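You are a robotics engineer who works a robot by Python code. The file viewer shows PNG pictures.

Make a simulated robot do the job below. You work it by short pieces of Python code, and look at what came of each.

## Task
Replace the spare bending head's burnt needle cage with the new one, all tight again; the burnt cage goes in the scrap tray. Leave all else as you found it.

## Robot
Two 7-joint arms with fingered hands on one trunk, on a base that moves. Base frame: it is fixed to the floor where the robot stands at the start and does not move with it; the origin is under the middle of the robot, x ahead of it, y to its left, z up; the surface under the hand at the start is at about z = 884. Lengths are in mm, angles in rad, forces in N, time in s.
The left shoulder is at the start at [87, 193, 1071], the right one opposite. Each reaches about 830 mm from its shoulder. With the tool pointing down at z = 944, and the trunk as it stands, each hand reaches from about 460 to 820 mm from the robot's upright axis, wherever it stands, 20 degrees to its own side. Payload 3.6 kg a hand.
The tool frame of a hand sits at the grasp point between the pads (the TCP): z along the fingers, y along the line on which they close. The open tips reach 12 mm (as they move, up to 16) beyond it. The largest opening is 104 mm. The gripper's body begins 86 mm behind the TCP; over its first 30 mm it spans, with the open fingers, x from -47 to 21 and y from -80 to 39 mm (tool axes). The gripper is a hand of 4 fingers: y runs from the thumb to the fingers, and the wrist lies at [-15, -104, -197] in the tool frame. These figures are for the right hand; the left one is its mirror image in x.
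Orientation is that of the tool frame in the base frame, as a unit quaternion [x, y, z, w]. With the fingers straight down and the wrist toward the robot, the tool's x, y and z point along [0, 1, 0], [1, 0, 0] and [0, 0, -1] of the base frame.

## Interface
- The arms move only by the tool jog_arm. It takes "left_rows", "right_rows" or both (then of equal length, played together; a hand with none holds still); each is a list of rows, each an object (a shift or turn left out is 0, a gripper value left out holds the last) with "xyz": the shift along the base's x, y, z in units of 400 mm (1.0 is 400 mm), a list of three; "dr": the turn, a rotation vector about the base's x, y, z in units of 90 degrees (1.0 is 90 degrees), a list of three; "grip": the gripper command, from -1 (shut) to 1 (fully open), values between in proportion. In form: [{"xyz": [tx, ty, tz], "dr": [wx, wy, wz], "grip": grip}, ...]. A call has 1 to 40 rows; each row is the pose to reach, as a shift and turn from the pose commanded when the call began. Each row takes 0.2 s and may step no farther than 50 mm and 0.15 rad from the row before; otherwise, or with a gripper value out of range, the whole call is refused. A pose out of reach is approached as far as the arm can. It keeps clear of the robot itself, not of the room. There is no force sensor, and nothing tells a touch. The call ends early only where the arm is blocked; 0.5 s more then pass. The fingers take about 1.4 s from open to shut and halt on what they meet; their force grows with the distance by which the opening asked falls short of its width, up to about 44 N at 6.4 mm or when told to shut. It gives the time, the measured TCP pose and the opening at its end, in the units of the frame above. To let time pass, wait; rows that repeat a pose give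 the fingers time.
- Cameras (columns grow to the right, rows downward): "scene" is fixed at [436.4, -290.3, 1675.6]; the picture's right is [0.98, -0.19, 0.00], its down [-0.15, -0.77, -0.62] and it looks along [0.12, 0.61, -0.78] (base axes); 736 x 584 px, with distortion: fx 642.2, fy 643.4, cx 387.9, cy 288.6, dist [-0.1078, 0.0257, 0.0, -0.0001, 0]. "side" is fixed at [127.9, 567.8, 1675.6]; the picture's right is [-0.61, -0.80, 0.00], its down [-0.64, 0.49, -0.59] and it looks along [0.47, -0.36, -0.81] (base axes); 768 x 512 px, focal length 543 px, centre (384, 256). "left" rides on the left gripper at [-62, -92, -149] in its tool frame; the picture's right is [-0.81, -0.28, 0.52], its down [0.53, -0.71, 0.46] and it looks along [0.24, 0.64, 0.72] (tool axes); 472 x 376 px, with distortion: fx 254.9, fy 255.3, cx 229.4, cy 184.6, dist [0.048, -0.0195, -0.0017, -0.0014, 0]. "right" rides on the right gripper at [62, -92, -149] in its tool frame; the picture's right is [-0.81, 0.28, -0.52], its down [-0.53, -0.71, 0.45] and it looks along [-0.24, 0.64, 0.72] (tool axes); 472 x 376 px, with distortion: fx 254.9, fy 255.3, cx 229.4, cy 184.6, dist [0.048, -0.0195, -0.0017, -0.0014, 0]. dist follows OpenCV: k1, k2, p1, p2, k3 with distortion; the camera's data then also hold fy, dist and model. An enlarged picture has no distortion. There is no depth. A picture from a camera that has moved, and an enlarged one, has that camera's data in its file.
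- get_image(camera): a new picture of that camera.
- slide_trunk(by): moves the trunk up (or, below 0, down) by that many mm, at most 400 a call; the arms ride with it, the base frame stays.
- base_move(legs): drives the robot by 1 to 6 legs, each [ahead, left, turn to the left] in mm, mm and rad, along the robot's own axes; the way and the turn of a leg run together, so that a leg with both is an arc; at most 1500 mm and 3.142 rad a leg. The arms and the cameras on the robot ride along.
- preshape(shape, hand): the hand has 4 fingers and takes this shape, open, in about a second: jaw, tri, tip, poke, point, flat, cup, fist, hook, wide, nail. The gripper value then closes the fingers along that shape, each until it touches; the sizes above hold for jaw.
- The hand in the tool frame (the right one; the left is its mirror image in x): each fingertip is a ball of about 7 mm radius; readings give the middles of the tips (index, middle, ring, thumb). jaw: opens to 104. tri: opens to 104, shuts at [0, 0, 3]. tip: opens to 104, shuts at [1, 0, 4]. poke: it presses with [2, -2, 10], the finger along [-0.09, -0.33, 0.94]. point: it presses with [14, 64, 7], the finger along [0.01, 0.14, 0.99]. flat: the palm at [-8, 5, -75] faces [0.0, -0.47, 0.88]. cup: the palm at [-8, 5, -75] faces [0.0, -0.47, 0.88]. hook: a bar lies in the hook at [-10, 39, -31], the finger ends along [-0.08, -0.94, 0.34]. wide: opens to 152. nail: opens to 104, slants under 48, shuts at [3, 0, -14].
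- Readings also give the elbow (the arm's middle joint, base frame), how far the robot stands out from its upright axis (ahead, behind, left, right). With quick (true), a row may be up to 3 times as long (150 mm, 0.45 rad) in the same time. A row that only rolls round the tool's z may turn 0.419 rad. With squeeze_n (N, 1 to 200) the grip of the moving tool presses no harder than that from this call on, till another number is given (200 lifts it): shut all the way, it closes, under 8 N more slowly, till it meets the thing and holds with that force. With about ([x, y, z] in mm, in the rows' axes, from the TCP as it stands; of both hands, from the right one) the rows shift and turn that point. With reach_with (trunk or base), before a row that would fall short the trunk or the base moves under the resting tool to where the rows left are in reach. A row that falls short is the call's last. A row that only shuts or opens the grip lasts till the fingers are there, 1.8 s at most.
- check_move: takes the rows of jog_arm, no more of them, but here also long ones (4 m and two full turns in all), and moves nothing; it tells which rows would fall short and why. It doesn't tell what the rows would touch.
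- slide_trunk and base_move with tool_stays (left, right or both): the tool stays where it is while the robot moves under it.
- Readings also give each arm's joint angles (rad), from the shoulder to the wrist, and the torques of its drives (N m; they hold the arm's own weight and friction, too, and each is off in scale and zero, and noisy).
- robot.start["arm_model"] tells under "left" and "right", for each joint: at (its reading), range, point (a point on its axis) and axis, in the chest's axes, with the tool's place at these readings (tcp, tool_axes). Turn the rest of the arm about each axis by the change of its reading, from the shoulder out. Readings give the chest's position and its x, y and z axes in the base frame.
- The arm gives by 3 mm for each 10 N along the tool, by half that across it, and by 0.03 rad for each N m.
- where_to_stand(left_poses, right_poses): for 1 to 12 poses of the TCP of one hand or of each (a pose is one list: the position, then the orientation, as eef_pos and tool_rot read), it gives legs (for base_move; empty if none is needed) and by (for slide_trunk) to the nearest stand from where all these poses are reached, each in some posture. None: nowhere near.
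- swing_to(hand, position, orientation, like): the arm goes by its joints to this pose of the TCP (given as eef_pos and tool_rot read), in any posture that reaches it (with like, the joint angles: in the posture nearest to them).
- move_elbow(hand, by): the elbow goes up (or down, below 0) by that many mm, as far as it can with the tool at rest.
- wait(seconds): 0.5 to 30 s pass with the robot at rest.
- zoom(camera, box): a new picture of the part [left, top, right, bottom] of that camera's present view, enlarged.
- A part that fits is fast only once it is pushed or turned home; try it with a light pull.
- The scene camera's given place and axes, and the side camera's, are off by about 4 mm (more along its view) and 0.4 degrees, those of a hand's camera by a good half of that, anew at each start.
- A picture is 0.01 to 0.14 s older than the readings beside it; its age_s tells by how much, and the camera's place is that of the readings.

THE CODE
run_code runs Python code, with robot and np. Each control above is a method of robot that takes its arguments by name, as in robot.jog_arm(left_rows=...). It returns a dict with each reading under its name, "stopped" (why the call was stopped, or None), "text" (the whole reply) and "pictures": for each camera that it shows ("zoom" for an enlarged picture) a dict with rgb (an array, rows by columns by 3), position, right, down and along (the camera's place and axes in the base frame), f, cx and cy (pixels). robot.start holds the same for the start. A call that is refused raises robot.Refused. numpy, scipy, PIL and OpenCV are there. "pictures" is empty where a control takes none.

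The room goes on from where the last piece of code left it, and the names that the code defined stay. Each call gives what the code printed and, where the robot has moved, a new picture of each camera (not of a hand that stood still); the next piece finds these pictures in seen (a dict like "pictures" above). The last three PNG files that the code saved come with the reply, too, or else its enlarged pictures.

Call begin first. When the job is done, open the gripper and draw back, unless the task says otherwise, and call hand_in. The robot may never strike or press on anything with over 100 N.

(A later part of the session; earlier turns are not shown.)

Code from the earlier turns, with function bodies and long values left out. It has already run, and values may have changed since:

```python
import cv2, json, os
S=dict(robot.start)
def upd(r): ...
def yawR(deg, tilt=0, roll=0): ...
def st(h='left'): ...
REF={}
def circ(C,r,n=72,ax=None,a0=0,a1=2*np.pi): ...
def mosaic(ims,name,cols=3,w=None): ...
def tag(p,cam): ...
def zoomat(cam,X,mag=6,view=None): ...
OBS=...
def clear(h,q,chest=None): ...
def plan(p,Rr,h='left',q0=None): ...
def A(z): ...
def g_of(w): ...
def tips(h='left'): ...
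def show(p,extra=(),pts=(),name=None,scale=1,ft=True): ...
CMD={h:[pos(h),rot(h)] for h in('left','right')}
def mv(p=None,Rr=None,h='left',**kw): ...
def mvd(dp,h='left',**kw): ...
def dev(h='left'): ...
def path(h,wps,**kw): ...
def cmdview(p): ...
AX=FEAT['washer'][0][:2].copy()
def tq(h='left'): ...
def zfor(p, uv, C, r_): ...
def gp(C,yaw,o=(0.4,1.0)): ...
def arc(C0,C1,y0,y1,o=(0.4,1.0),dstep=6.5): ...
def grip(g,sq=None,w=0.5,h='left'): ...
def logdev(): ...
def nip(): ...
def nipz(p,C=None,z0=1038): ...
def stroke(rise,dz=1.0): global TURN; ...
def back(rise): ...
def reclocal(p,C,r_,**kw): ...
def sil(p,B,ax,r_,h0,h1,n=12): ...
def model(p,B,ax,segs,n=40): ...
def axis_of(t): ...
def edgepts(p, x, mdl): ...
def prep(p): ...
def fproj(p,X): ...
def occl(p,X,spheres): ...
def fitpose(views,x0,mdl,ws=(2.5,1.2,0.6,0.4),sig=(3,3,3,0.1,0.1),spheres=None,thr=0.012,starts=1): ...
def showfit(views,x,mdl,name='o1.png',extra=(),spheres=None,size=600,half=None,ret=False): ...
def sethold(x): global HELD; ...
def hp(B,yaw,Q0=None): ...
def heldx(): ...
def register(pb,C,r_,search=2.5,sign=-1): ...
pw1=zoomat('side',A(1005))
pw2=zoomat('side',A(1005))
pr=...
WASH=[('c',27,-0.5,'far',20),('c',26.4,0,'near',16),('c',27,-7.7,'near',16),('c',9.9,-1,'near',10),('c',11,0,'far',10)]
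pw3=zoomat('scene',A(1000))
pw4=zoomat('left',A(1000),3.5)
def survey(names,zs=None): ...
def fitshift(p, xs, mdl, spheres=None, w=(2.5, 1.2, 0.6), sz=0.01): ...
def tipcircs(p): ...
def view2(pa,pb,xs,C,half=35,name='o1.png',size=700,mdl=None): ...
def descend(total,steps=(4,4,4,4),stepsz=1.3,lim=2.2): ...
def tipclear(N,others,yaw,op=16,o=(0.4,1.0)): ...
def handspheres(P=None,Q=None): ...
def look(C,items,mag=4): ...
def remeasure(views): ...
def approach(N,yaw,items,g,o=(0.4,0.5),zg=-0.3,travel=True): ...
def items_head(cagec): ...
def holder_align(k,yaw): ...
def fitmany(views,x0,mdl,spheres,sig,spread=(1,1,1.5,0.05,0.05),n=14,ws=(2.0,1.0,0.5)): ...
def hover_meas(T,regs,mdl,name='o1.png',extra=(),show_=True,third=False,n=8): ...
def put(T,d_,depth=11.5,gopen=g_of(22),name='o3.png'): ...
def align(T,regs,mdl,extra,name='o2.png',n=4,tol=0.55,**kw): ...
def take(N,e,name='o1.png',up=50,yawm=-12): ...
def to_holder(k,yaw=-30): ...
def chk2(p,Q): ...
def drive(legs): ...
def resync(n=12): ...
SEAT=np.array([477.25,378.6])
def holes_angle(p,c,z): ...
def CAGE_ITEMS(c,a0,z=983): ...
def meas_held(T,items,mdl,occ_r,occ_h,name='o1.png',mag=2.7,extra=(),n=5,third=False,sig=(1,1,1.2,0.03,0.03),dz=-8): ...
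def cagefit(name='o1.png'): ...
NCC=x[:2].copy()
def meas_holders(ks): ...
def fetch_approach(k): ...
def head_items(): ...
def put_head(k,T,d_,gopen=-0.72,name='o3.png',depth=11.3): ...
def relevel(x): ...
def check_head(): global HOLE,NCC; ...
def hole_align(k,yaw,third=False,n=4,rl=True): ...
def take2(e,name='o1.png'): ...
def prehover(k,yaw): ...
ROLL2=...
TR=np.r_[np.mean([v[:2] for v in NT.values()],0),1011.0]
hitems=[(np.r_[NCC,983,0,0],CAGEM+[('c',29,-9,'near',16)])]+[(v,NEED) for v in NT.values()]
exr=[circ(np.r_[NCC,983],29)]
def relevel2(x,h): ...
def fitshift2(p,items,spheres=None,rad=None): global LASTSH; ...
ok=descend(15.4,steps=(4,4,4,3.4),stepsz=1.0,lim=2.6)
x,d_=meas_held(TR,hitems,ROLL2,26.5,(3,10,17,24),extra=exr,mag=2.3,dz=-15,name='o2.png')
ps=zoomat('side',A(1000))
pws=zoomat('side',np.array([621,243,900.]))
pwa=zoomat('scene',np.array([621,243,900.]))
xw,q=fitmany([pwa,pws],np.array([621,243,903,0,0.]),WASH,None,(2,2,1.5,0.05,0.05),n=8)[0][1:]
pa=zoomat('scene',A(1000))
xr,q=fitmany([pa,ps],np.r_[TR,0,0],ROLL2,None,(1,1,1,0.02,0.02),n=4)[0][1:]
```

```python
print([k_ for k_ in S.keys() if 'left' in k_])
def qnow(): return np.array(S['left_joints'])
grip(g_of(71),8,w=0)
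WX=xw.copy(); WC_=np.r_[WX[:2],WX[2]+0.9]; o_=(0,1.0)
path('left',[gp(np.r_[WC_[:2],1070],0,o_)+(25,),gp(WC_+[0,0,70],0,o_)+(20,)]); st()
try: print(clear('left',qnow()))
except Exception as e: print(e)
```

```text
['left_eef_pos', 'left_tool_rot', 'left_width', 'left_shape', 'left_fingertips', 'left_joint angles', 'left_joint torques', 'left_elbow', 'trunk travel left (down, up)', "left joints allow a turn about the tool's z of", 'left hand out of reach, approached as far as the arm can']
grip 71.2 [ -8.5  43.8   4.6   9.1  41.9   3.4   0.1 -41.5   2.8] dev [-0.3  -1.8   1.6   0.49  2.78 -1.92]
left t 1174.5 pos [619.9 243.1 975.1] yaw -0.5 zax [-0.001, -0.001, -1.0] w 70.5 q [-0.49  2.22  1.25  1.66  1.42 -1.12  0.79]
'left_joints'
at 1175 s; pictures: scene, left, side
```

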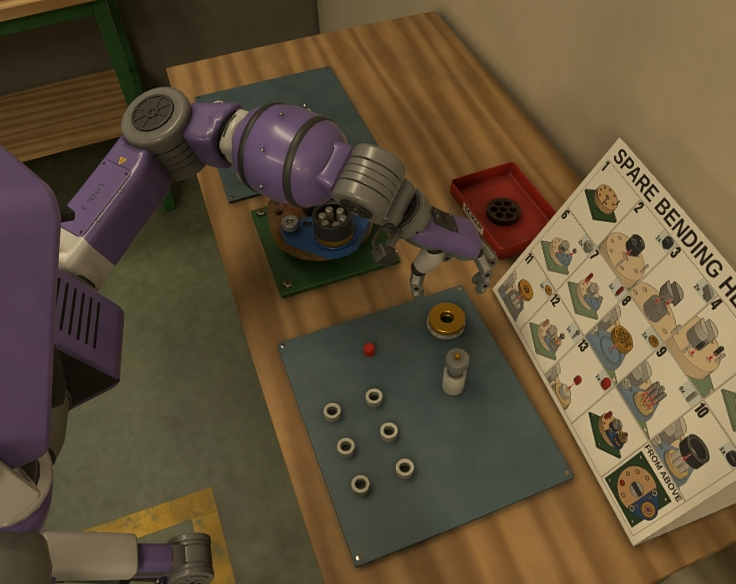

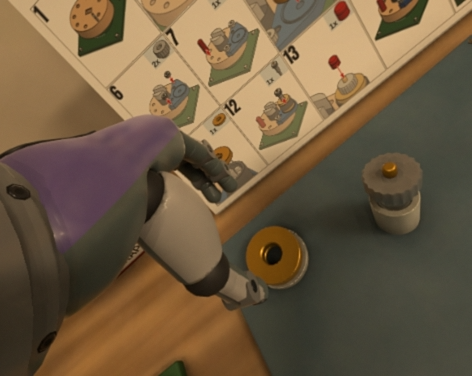

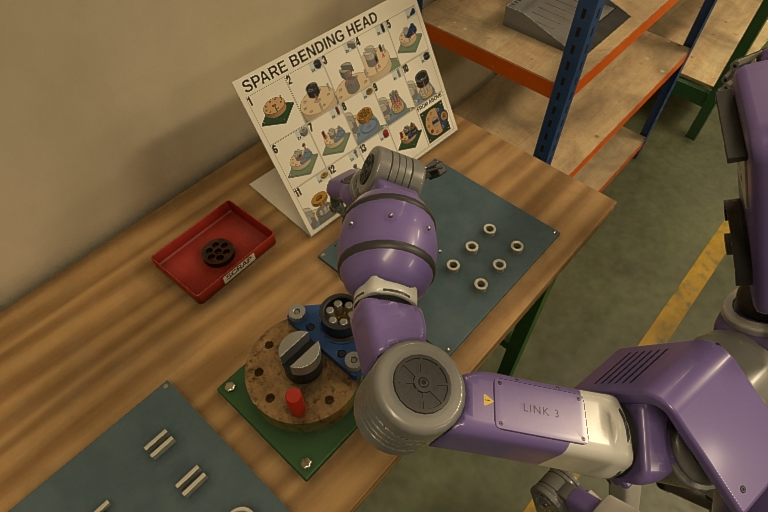

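```python
def qnow(): return np.array(S['left_joint angles'])
print(clear('left',qnow()),S['left_elbow'])
mv(*gp(WC_+[0,0,35],0,o_),step=10); c=clear('left',qnow()); print(c,S['left_elbow']); assert c[0]>40
mv(*gp(WC_+[0,0,15],0,o_),step=4); c=clear('left',qnow()); print(c); assert c[0]>30
witems=[(WX,WASH)]
FSRAD=2.5
pa,pb,e=look(WX[:3],witems,mag=2.5)
mv(*gp(WC_+[0,0,6]-0.7*e,0,o_),step=2); mv(*gp(WC_-0.7*e,0,o_),step=1.5); print(clear('left',qnow()))
pa,pb,e2=look(WX[:3],witems,mag=2.5); print(e2-0.7*e)
view2(pa,pb,[WX],WX[:3],half=55,size=600,mdl=WASH)
```

```text
(np.float64(87.1), 'roller', 4) [278.2, 422.7, 1153.7]
(np.float64(63.0), 'roller', 5) [279.9, 426.4, 1142.0]
(np.float64(45.9), 'roller', 5)
hand off its command by [0.05 0.3 ] 0.298 68 dev [-0.32 -1.05  1.22]
(np.float64(34.3), 'roller', 5)
hand off its command by [0.75 0.2 ] 0.325 63 dev [ 1.81 -0.14  1.22]
[ 0.71 -0.01  0.  ]
at 1180 s; pictures: scene, left, side, o1.png
```

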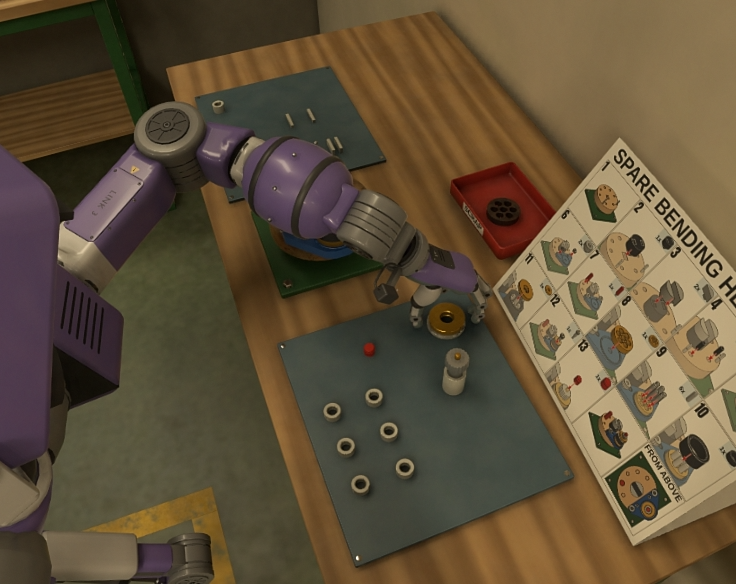

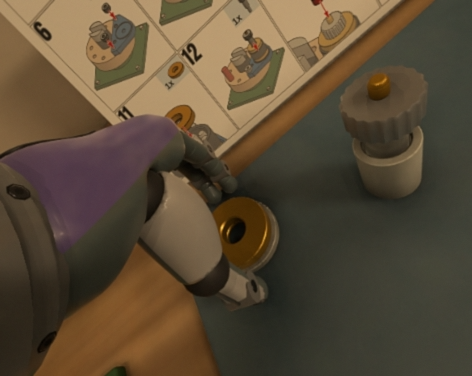

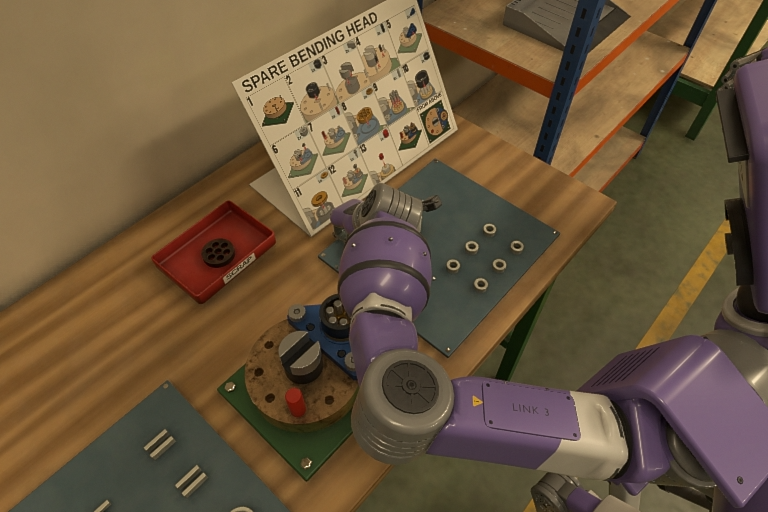

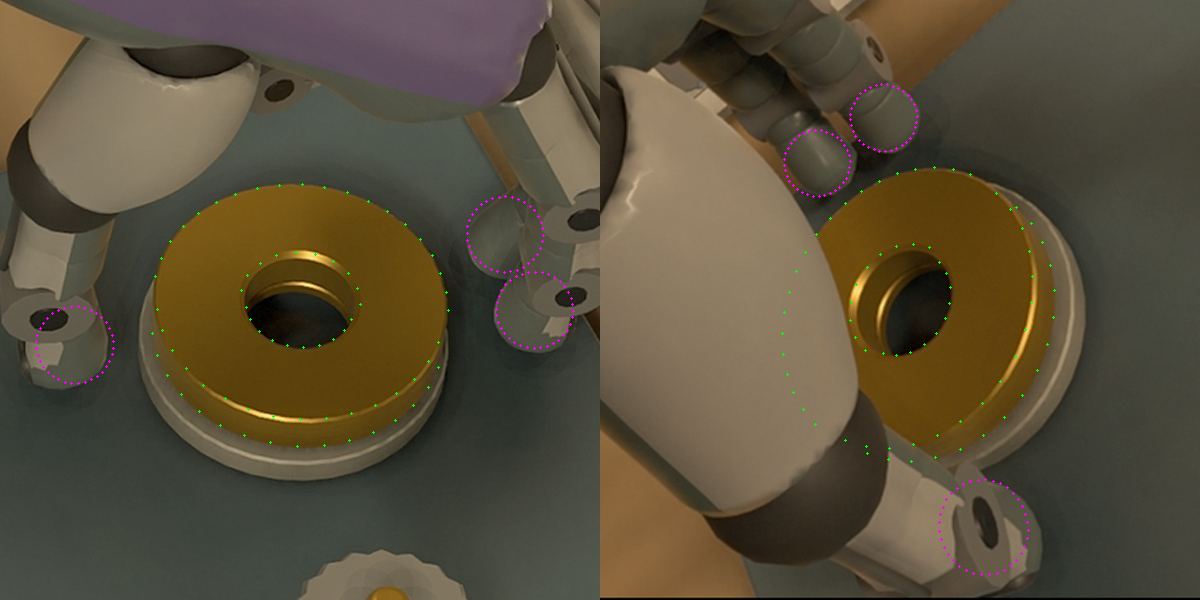

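```python
grip(-1,8,w=1.0)
mvd((0,0,12),step=2); print(dev()[:3],tips()[[0,1,3]].ravel())
upd(robot.wait(seconds=0.5))
P,Q=CMD['left']; x0=np.r_[P+Q.apply([0,0,1.2]),0,0]
pa=zoomat('scene',x0[:3]-[0,0,5]); pb=cmdview(zoomat('left',x0[:3]-[0,0,5],2.5)); hs=handspheres()
_,x,q=fitmany([pa,pb],x0,WASH,hs,(1.5,1.5,1.5,0.04,0.04),spread=(.7,.7,.7,.02,.02),n=8)[0]; print('in hand',q,x-x0,np.round(x[3:],3).tolist(),'w',S['left_width'])
showfit([pa,pb],x,WASH,spheres=hs,size=600,half=45,name='o1.png')
```

```text
grip 47.5 [ -8.6  30.8   3.4   9.1  30.7   3.9  -0.7 -32.5   3.2] dev [ 1.91 -0.04  1.22 -1.41  1.41 -8.49]
[1.51 0.06 0.32] [ -8.6  30.8   3.4   9.1  30.7   3.9  -1.  -31.8   2.5]
in hand [(38, 66), (36, 53)] [-1.1  -0.34  1.15  0.01  0.01] [0.011, 0.008] w 47.4
at 1185 s; pictures: scene, left, side, o1.png
```

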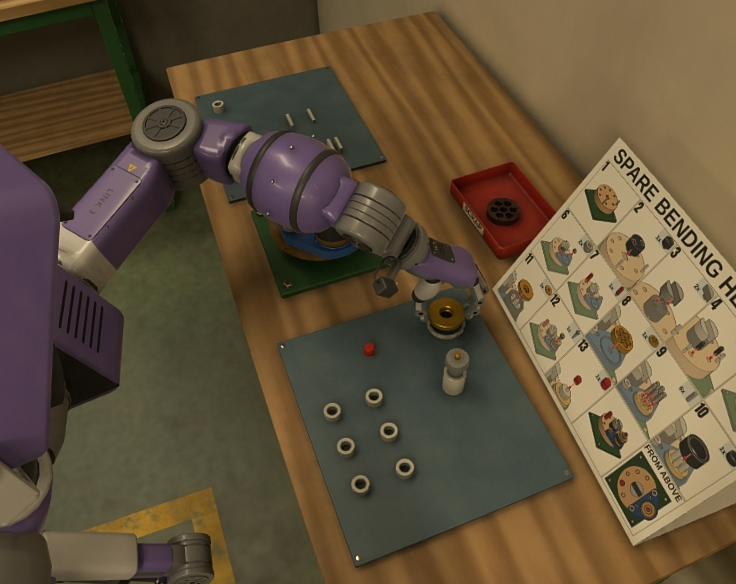

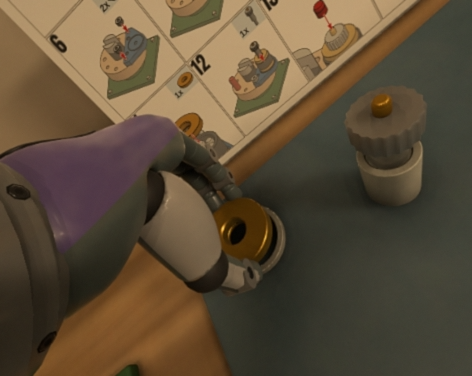

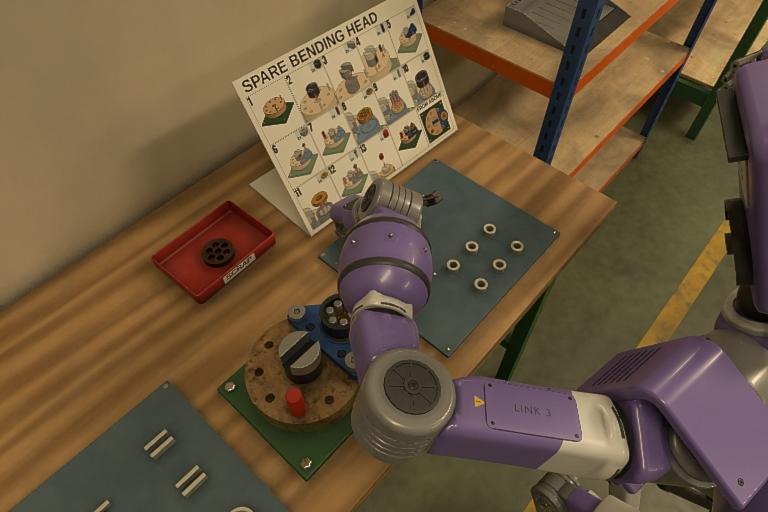

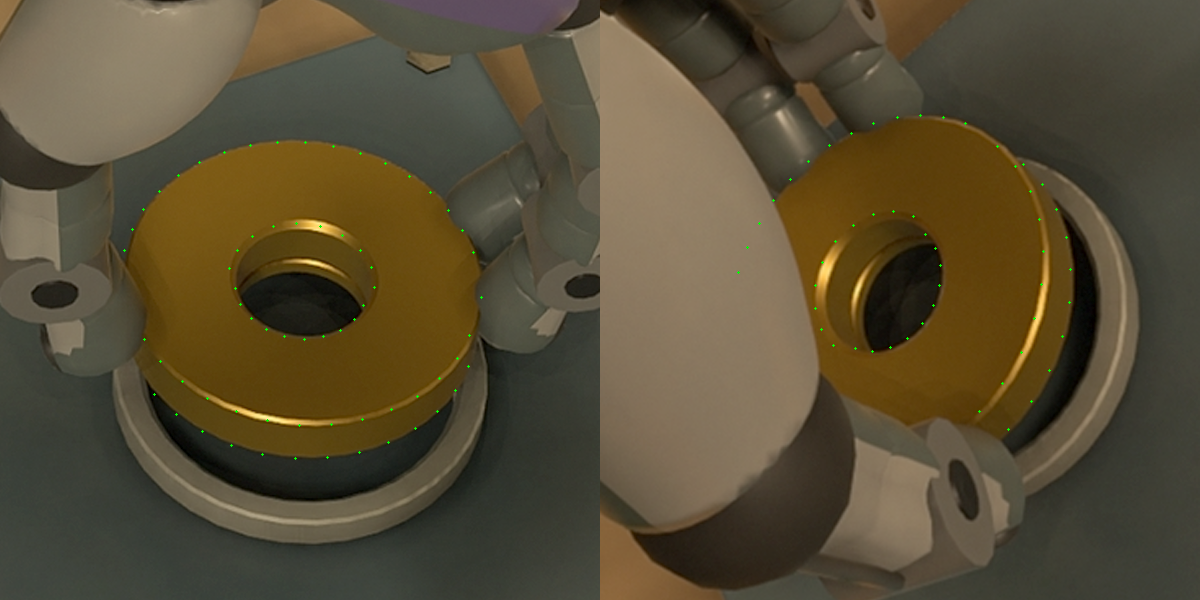

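```python
sethold(np.r_[x[:3],0,0])
P=CMD['left'][0]
path('left',[(np.r_[P[:2],960],None,10),(np.r_[P[:2],1085],None,22),(np.array([478,378,1090.]),yawR(0),20)]); upd(robot.wait(seconds=0.5))
pa=zoomat('scene',A(1000))
xr,q=fitmany([pa,ps],np.r_[TR,0,0],ROLL2,None,(1,1,0.5,0.004,0.004),n=4)[0][1:]; print('ring',xr[:3]-np.r_[SEAT,1011],q,np.round(xr[3:],3).tolist())
showfit([pa,ps],xr,ROLL2,size=500,name='o1.png')
TW=np.r_[xr[:2],1019.3]
WASH2=[('c',27,-0.5,'far',28),('c',26.4,0,'near',22),('c',27,-7.6,'near',22),('c',9.9,-1,'near',12),('c',11,0,'far',12)]
ritems=[(np.r_[xr[:3],0,0],ROLL2),(np.r_[NCC,983,0,0],[('c',29,-9,'near',16)])]
path('left',[hp(TW+[0,0,30],0)+(10,),hp(TW+[0,0,18],0)+(4,)]); mv(*hp(TW+[0,0,12],0),step=2); st()
FSRAD=1.8
exw=[circ(xr[:3],29.5)]
x,d_=meas_held(TW,ritems,WASH2,23.5,(1,6),extra=exw,mag=2.3,dz=-15,name='o2.png')
```

```text
held at [-0.34 -1.1   0.05] axis [0.0, 0.0, -1.0]
ring [-0.28  0.19  0.14] [(107, 124), (93, 124)] [-0.003, -0.009]
left t 1192.7 pos [ 477.9  379.1 1031.3] yaw -0.5 zax [-0.001, -0.001, -1.0] w 47.2 q [-0.13  1.68  1.24  1.93  1.55 -1.43  0.47]
hand off [0.1  0.35] 0.31 68 fit [(77, 91), (46, 70)] top-target [-0.    0.38 11.07] tilt [0.003, -0.009] vs held [-0.1   0.03 -0.93]
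at 1193 s; pictures: scene, left, side, o1.png, o2.png
```

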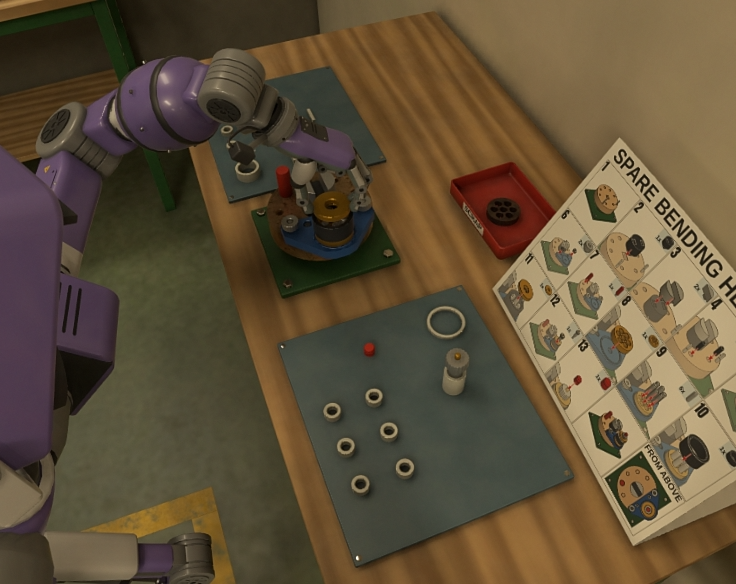

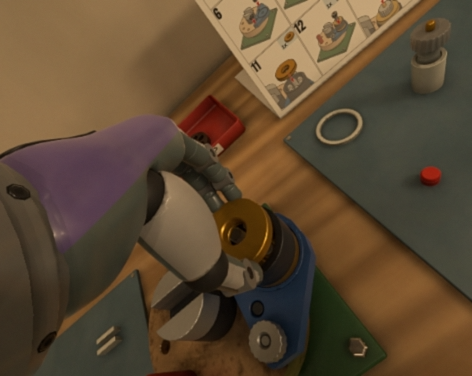

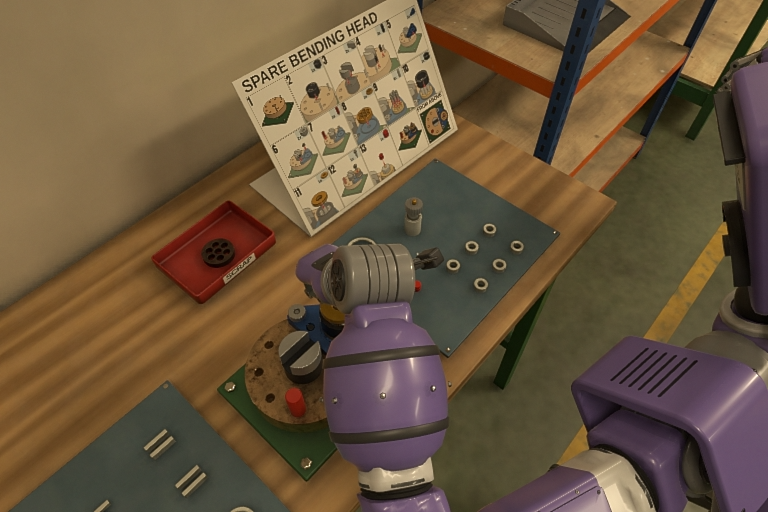

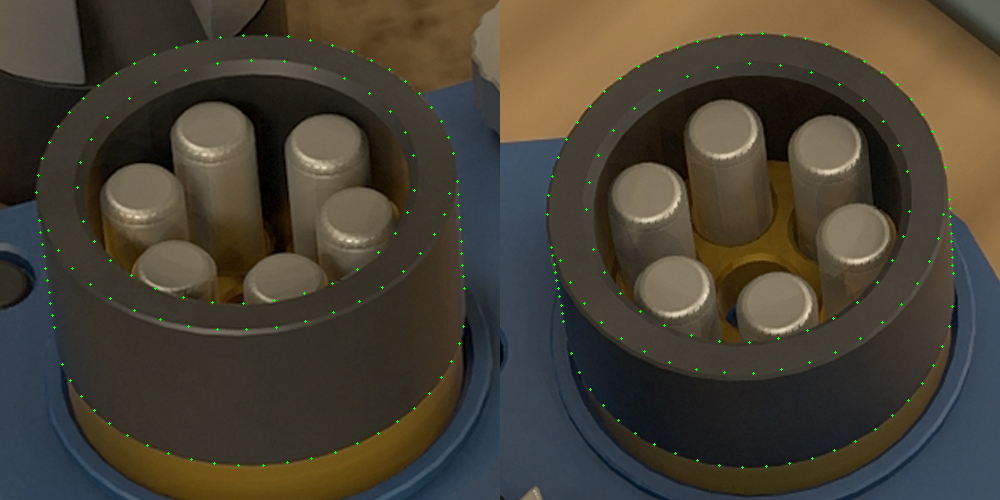

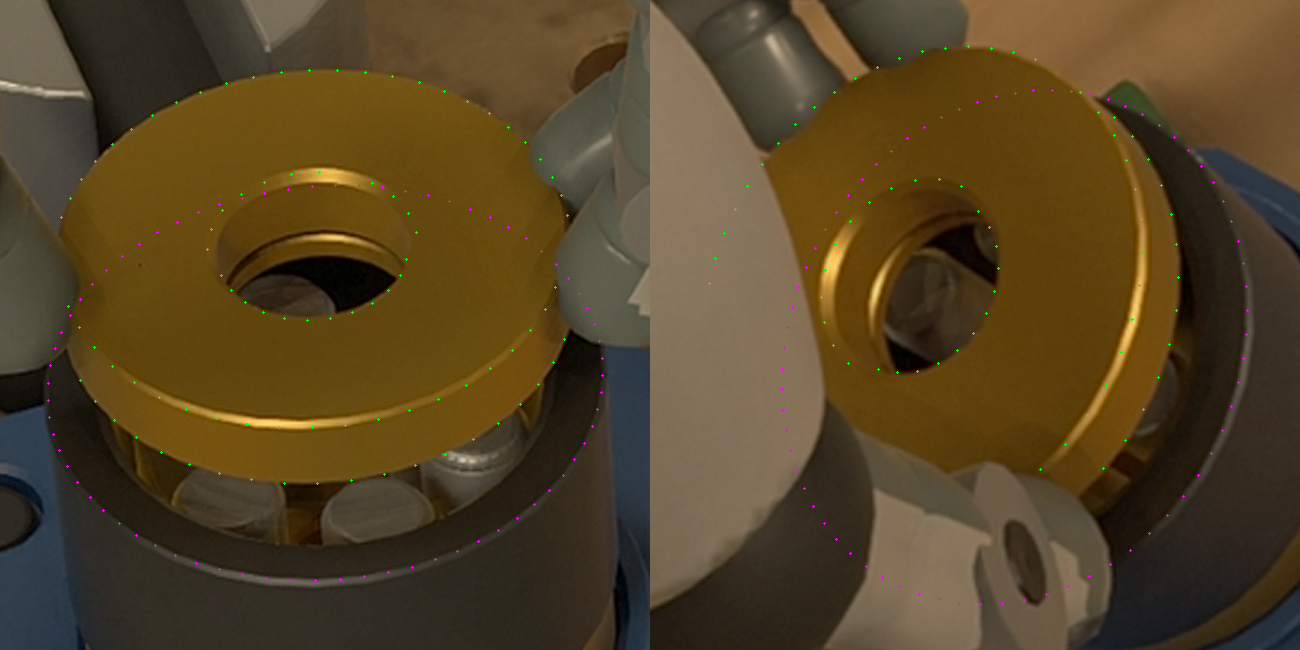

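```python
sethold(np.r_[x[:3]+LASTSH,x[3:]*0.5])
TW[:2]=(xr[:2]+SEAT)/2
d_=x[:3]-TW
mvd((-0.7*d_[0],-0.7*d_[1],-6),step=1.2)
x,d_=meas_held(TW,ritems,WASH2,23.5,(1,6),extra=exw,mag=2.3,dz=-12,name='o2.png')
assert np.hypot(*d_[:2])<1.3
mvd((-0.7*d_[0],-0.7*d_[1],-1),step=1)
ok=descend(d_[2]-1-0.2,steps=(2,2,2),stepsz=0.8,lim=2.4); print(ok)
x,d_=meas_held(TW,ritems,WASH2,23.5,(1,6),extra=exw,mag=2.3,dz=-10,name='o3.png')
```

```text
held at [-0.31 -1.2   0.99] axis [-0.005, 0.001, -1.0]
hand off [0.75 0.9 ] 0.33 58 fit [(72, 91), (43, 69)] top-target [0.68 0.74 4.82] tilt [-0.002, -0.011] vs held [ 0.08  0.04 -0.25]
  down 2 [0.41 0.02 2.35] [ -9.1  29.9   3.1   9.1  30.7   3.9  -0.4 -31.9   2.9]
  down 3.6 [1.81 0.42 1.36] [ -9.1  29.9   3.1   8.7  30.3   3.9   0.1 -33.4   3.6]
True
hand off [0.65 0.95] 0.33 55 fit [(70, 91), (52, 70)] top-target [-0.62 -0.18  1.4 ] tilt [-0.016, -0.035] vs held [-0.65 -0.41  0.94]
at 1199 s; pictures: scene, left, side, o2.png, o3.png
```

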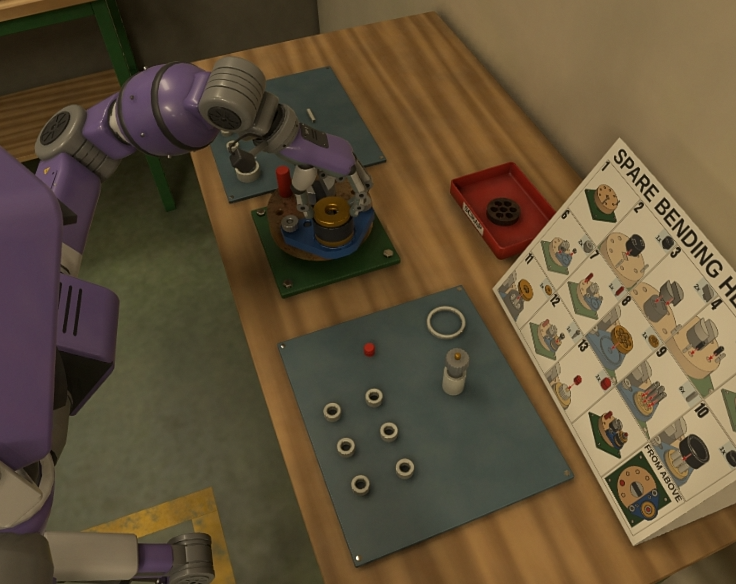

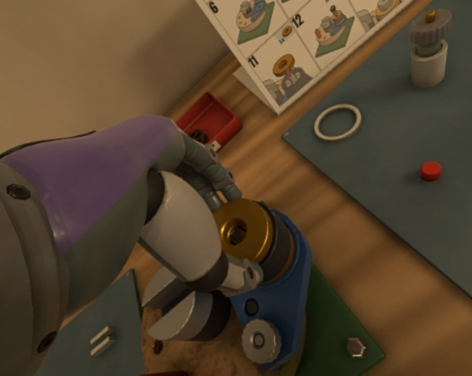

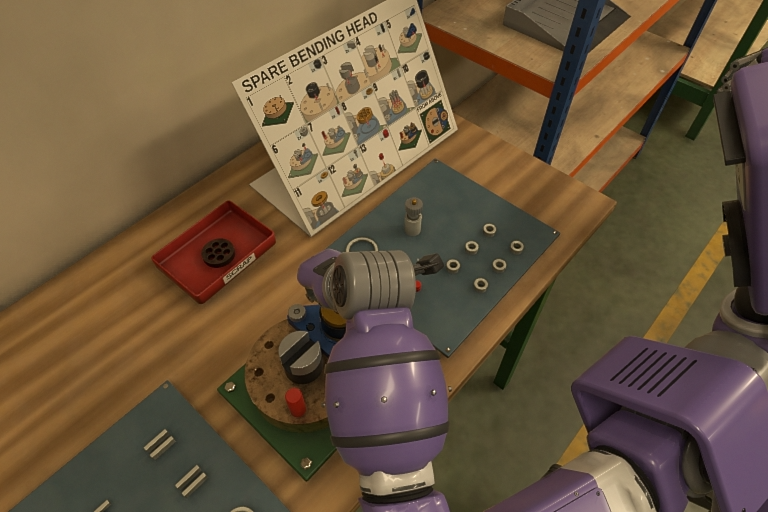

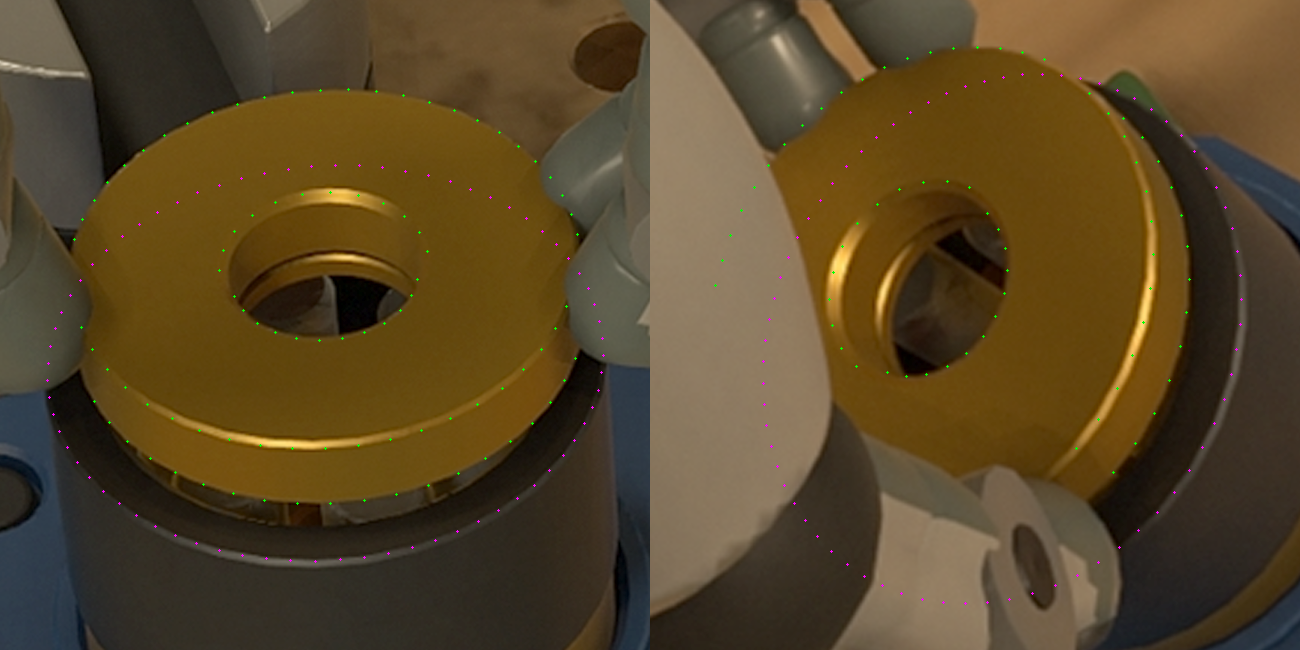

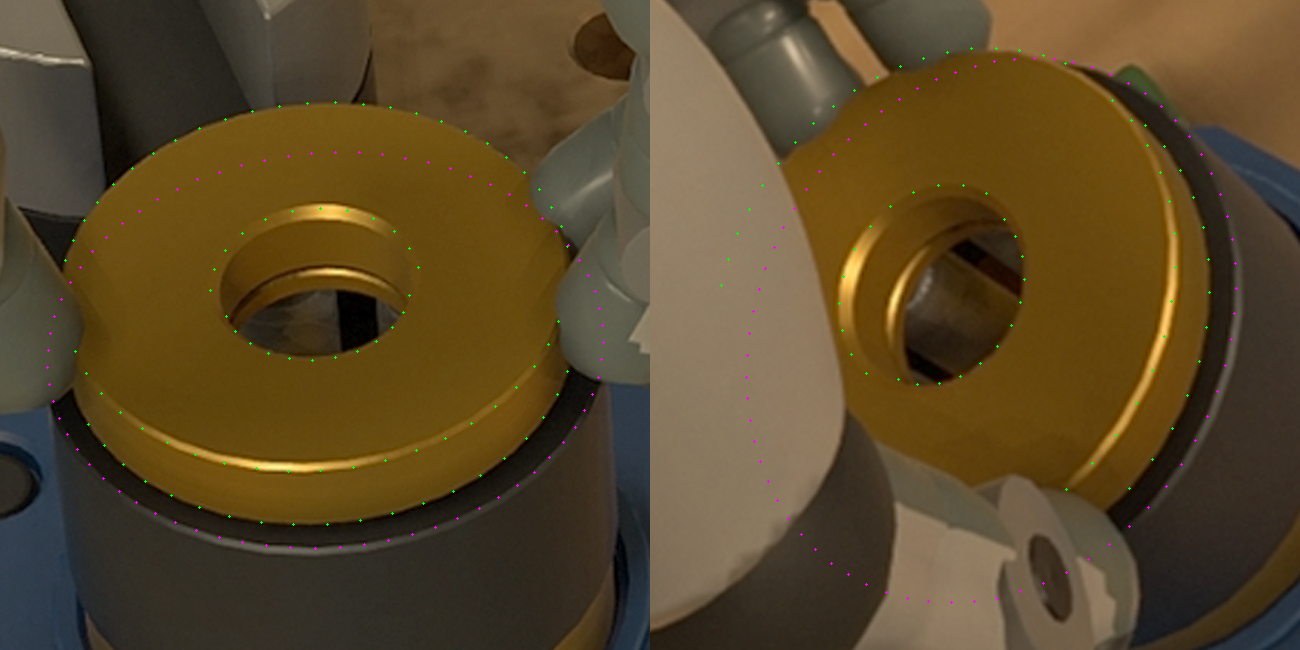

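```python
grip(g_of(70),w=0.8)
mvd((0,0,15),step=3); mvd((0,0,55),step=15); upd(robot.wait(seconds=0.5))
pa=zoomat('scene',A(1005))
mv((520,190,1090),yawR(0),step=25); upd(robot.wait(seconds=0.5)); ps=zoomat('side',A(1005))
xw2,q=fitmany([pa,ps],np.r_[TW[:2],1019.8,0,0],WASH2,None,(1,1,1,0.03,0.03),spread=(.5,.5,.7,.015,.015),n=6)[0][1:]; print('washer',xw2[:3]-np.r_[SEAT,0],q,np.round(xw2[3:],3).tolist())
RL=[('c',29.2,0,'near',20),('c',29.9,-27.5,'near',24),('s',29.9,-3,-25,10)]
xr,q=fitmany([pa,ps],np.r_[TR,0,0],RL,None,(1,1,0.5,0.004,0.004),n=4)[0][1:]; print('ring',xr[:3]-np.r_[SEAT,1011],q,np.round(xr[3:],3).tolist())
showfit([pa,ps],xw2,WASH2,size=700,half=45,name='o1.png')
```

```text
grip 70.0 [ -8.6  42.2   4.5   7.6  42.4   3.4  -1.  -42.5   3.5] dev [ 0.31 -0.18  0.56 -1.41 -1.41 -5.66]
washer [  -1.08    0.37 1019.48] [(78, 96), (78, 96)] [-0.021, -0.017]
ring [-0.18  0.4  -0.15] [(63, 64), (62, 64)] [-0.001, 0.001]
at 1207 s; pictures: scene, left, side, o1.png
```

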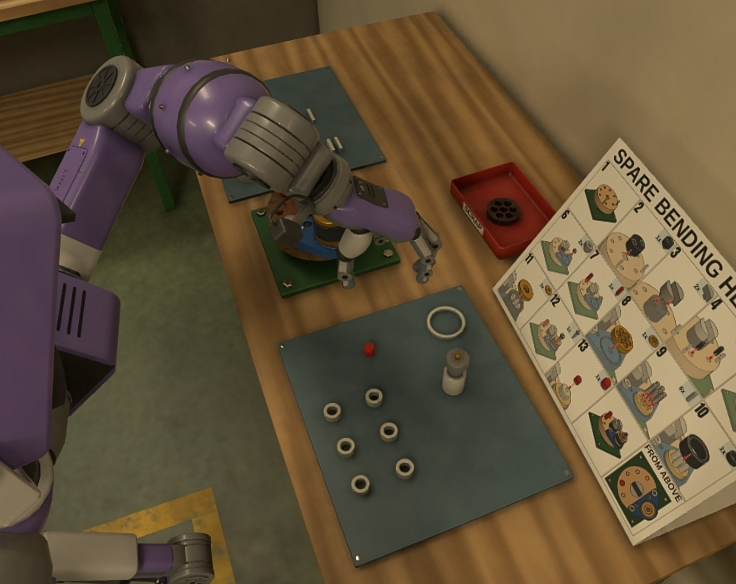

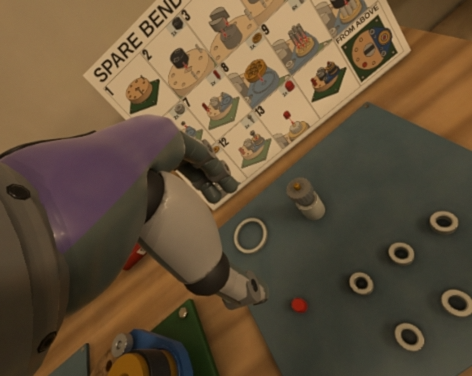

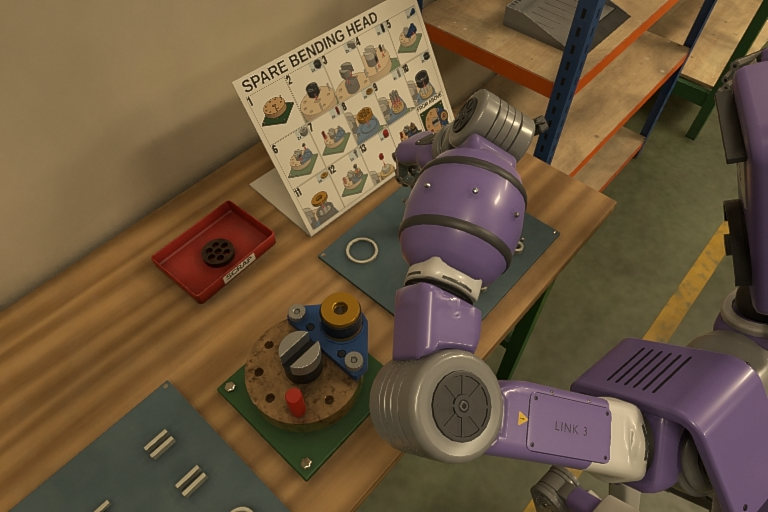

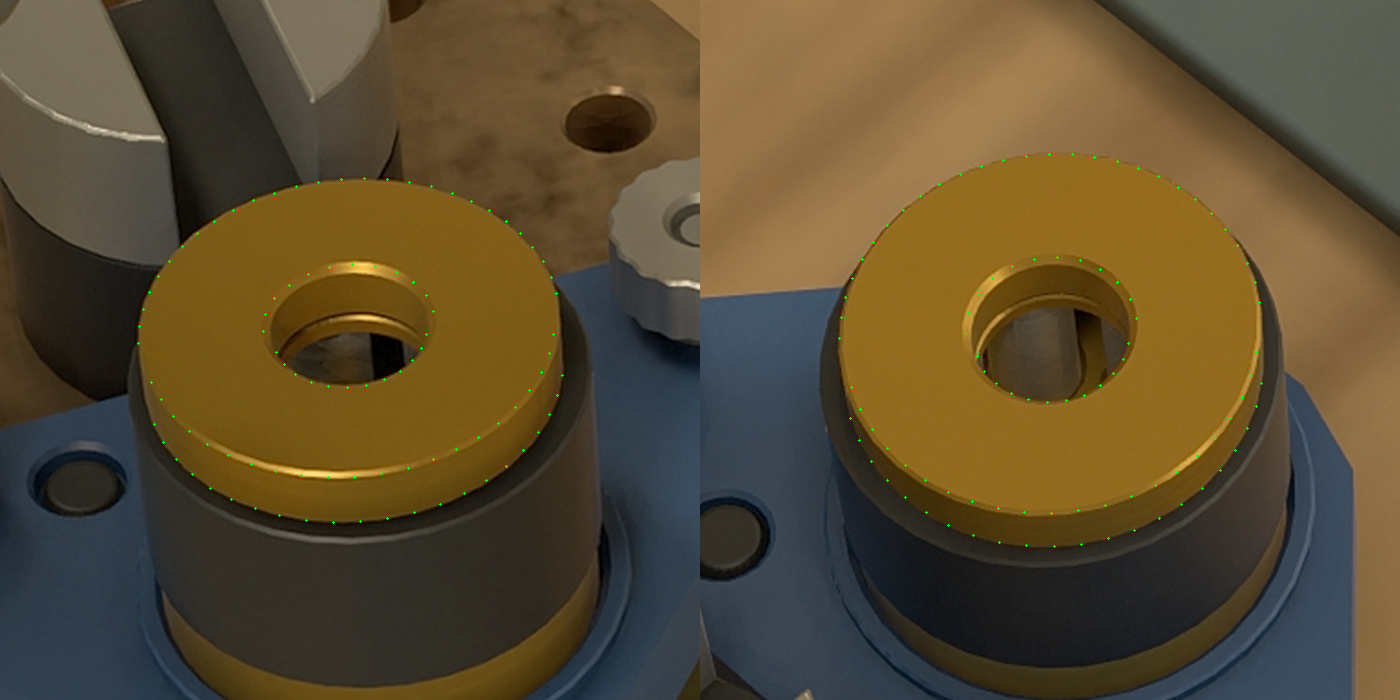

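```python
for n_,p_ in dict(pw1=pw1,pw2=pw2,pw3=pw3,pw4=pw4,pr=pr).items():
    print(n_,p_.get('cam'),p_['rgb'].shape,np.round(p_['position'],1),p_['f'])
print(REF.keys())
ims=[]
for p_ in(pw1,pw2,pw3,pw4):
    ims.append(cv2.resize(np.ascontiguousarray(p_['rgb']),(500,400)))
mosaic(ims,'o1.png',4)
```

```text
pw1 side (512, 768, 3) [ 127.9  567.8 1675.6] 3257.9
pw2 side (512, 768, 3) [ 127.9  567.8 1675.6] 3257.9
pw3 scene (582, 736, 3) [ 436.4 -290.3 1675.6] 3815.8
pw4 left (376, 472, 3) [ 348.8  370.8 1246.1] 900.1
pr left (376, 472, 3) [ 346.9  367.7 1251.7] 899.4
dict_keys(['scene_head', 'side_head', 'side_head2', 'bolt_side', 'bolt_scene'])
at 1207 s; pictures: o1.png
```

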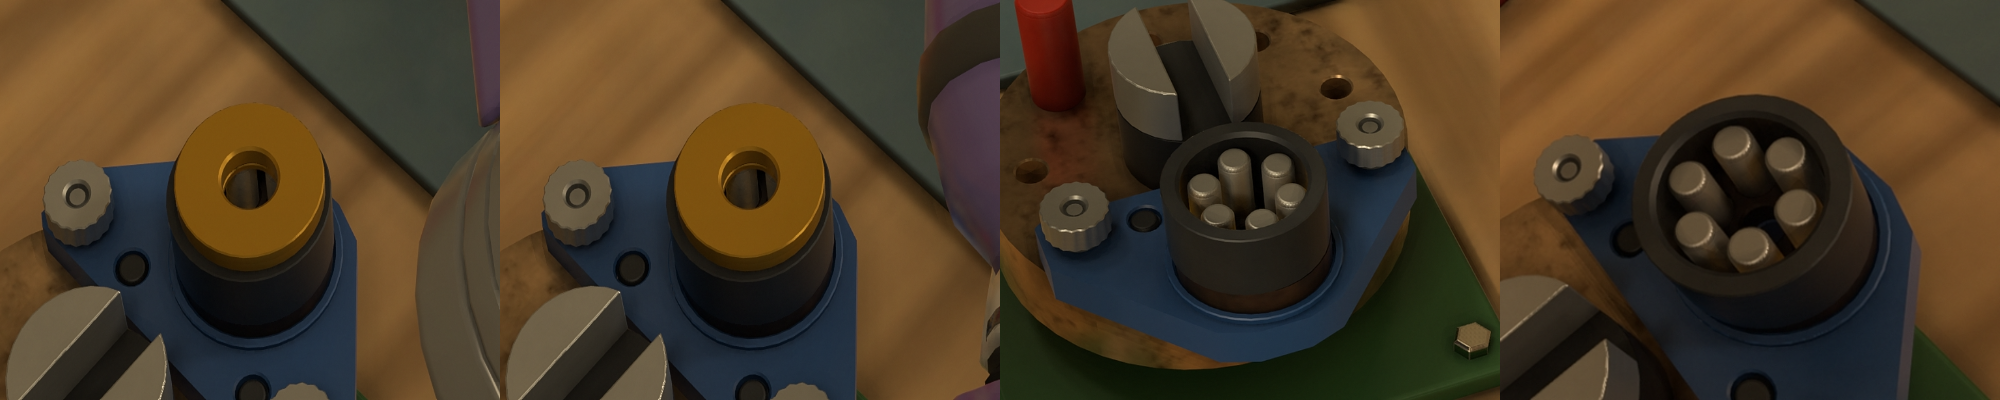

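```python
for k_,p_ in REF.items(): print(k_,p_.get('cam'),p_['f'])
WO=[('c',27,-0.5,'far',28),('c',26.4,0,'near',22),('c',27,-7.6,'near',22)]
for nm,vs in(('old side',[pw1]),('new side',[ps]),('new scene',[pa])):
    r_=fitmany(vs,np.r_[SEAT,1019.3,0,0],WASH2,None,(1,1,0.5,0.03,0.03),spread=(.5,.5,.5,.015,.015),n=6)[0]; print(nm,r_[1][:3]-np.r_[SEAT,0],np.round(r_[1][3:],3).tolist(),r_[2])
b1=dict(REF['bolt_scene']); b2=dict(REF['bolt_side'])
if 'cam' not in b1: b1=tag(b1,'scene'); b2=tag(b2,'side')
WO2=[('c',26.4,0,'near',22),('c',27,-7.6,'near',22),('s',27,-1.5,-6.5,3)]
r_=fitmany([b1,b2],np.r_[AX,1019.3,0,0],WO2,None,(1,1,1,0.03,0.03),spread=(.5,.5,.7,.015,.015),n=8)[0]; print('start',r_[1][:3]-np.r_[AX,0],np.round(r_[1][3:],3).tolist(),r_[2])
showfit([b1,b2],r_[1],WO2,size=700,half=45,name='o1.png')
r2=fitmany([b1,b2],np.r_[AX,1011,0,0],RL,None,(1,1,0.5,0.004,0.004),n=4)[0]; print('start ring',r2[1][:3]-np.r_[AX,0],r2[2])
showfit([pw1,ps],xw2,WASH2,size=700,half=45,name='o2.png')
```

```text
scene_head scene 3815.8
side_head side 3232.6
side_head2 side 2171.9
bolt_side side 3232.6
bolt_scene scene 3783.4
old side [  -1.29   -0.53 1019.56] [-0.027, 0.001] [(82, 96)]
new side [  -1.13    0.43 1019.63] [-0.029, 0.0] [(87, 96)]
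new scene [  -1.1     0.2  1019.61] [-0.004, -0.021] [(78, 96)]
start [   0.14    0.04 1018.84] [0.025, 0.017] [(44, 50), (42, 50)]
start ring [   0.04   -0.01 1010.83] [(50, 64), (60, 64)]
at 1207 s; pictures: o1.png, o2.png
```

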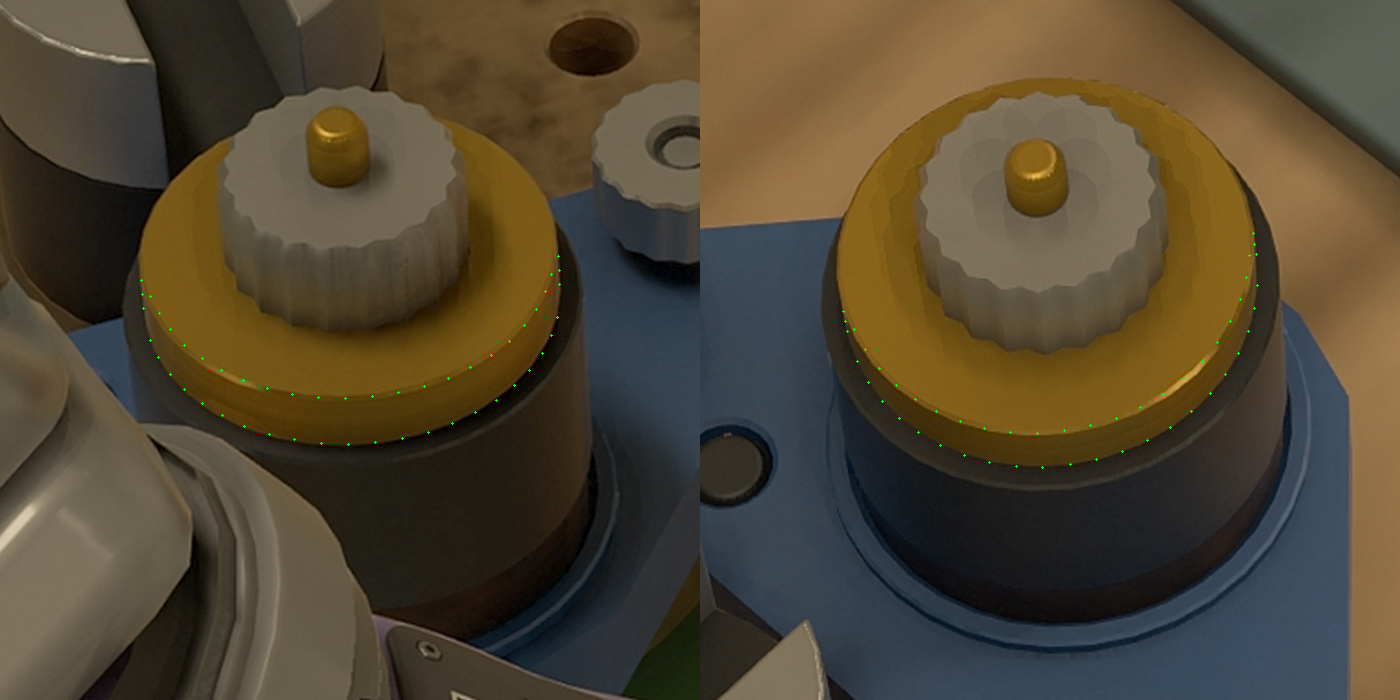

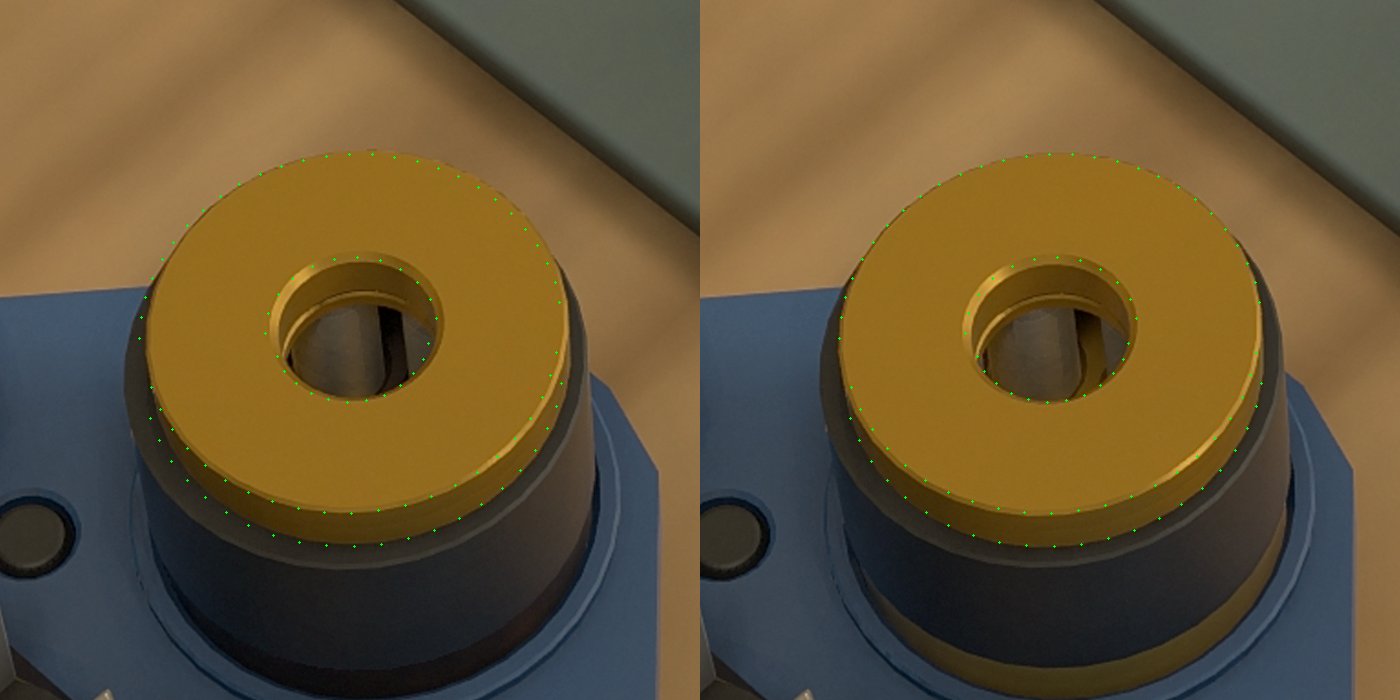

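```python
r_=fitmany([pa,ps],np.r_[SEAT,1019.0,0,0],WASH2,None,(1,1,1,0.001,0.001),spread=(.5,.5,.5,0,0),n=6)[0]; print('washer flat',r_[1][:3]-np.r_[SEAT,0],r_[2]); WF=r_[1].copy()
r_=fitmany([b1,b2],np.r_[AX,1019.0,0,0],WO2,None,(1,1,1,0.001,0.001),spread=(.5,.5,.5,0,0),n=6)[0]; print('start flat',r_[1][:3]-np.r_[AX,0],r_[2])
B0=np.array([604.2,137.2,960.5])
pba=zoomat('scene',B0-[0,0,15]); pbs=zoomat('side',B0-[0,0,15]); pbl=cmdview(zoomat('left',B0-[0,0,15],5))
BOLTT=[('c',15.6,0,'all',40),('c',15.6,-14,'near',14),('s',3.8,1.5,6.5,4),('c',3.8,0,'near',6)]
r_=fitmany([pba,pbl],np.r_[B0,0,0],BOLTT,None,(1.5,1.5,0.7,0.03,0.03),spread=(.7,.7,.5,.015,.015),n=8)[0]; BX=r_[1].copy(); print(BX,np.round(BX[3:],3).tolist(),r_[2])
showfit([pba,pbl,pbs],BX,BOLTT,size=550,half=35,name='o1.png')
for yw in(10,0,-10,-20): print(yw,plan(*gp(np.r_[BX[:2],959],yw,(0,1.0))))
```

```text
washer flat [  -0.99    0.41 1019.86] [(69, 96), (79, 96)]
start flat [   0.09   -0.02 1019.07] [(44, 50), (34, 50)]
[604.26 137.06 961.26   0.05   0.05] [0.051, 0.046] [(46, 68), (21, 68)]
10 {'err': np.float64(0.1), 'margin': np.float64(0.11), 'clear': (np.float64(52.0), 'tube', 12)}
0 {'err': np.float64(0.0), 'margin': np.float64(0.15), 'clear': (np.float64(52.0), 'tube', 12)}
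-10 {'err': np.float64(0.0), 'margin': np.float64(0.19), 'clear': (np.float64(52.0), 'tube', 12)}
-20 {'err': np.float64(0.0), 'margin': np.float64(0.21), 'clear': (np.float64(52.0), 'tube', 12)}
at 1207 s; pictures: o1.png
```

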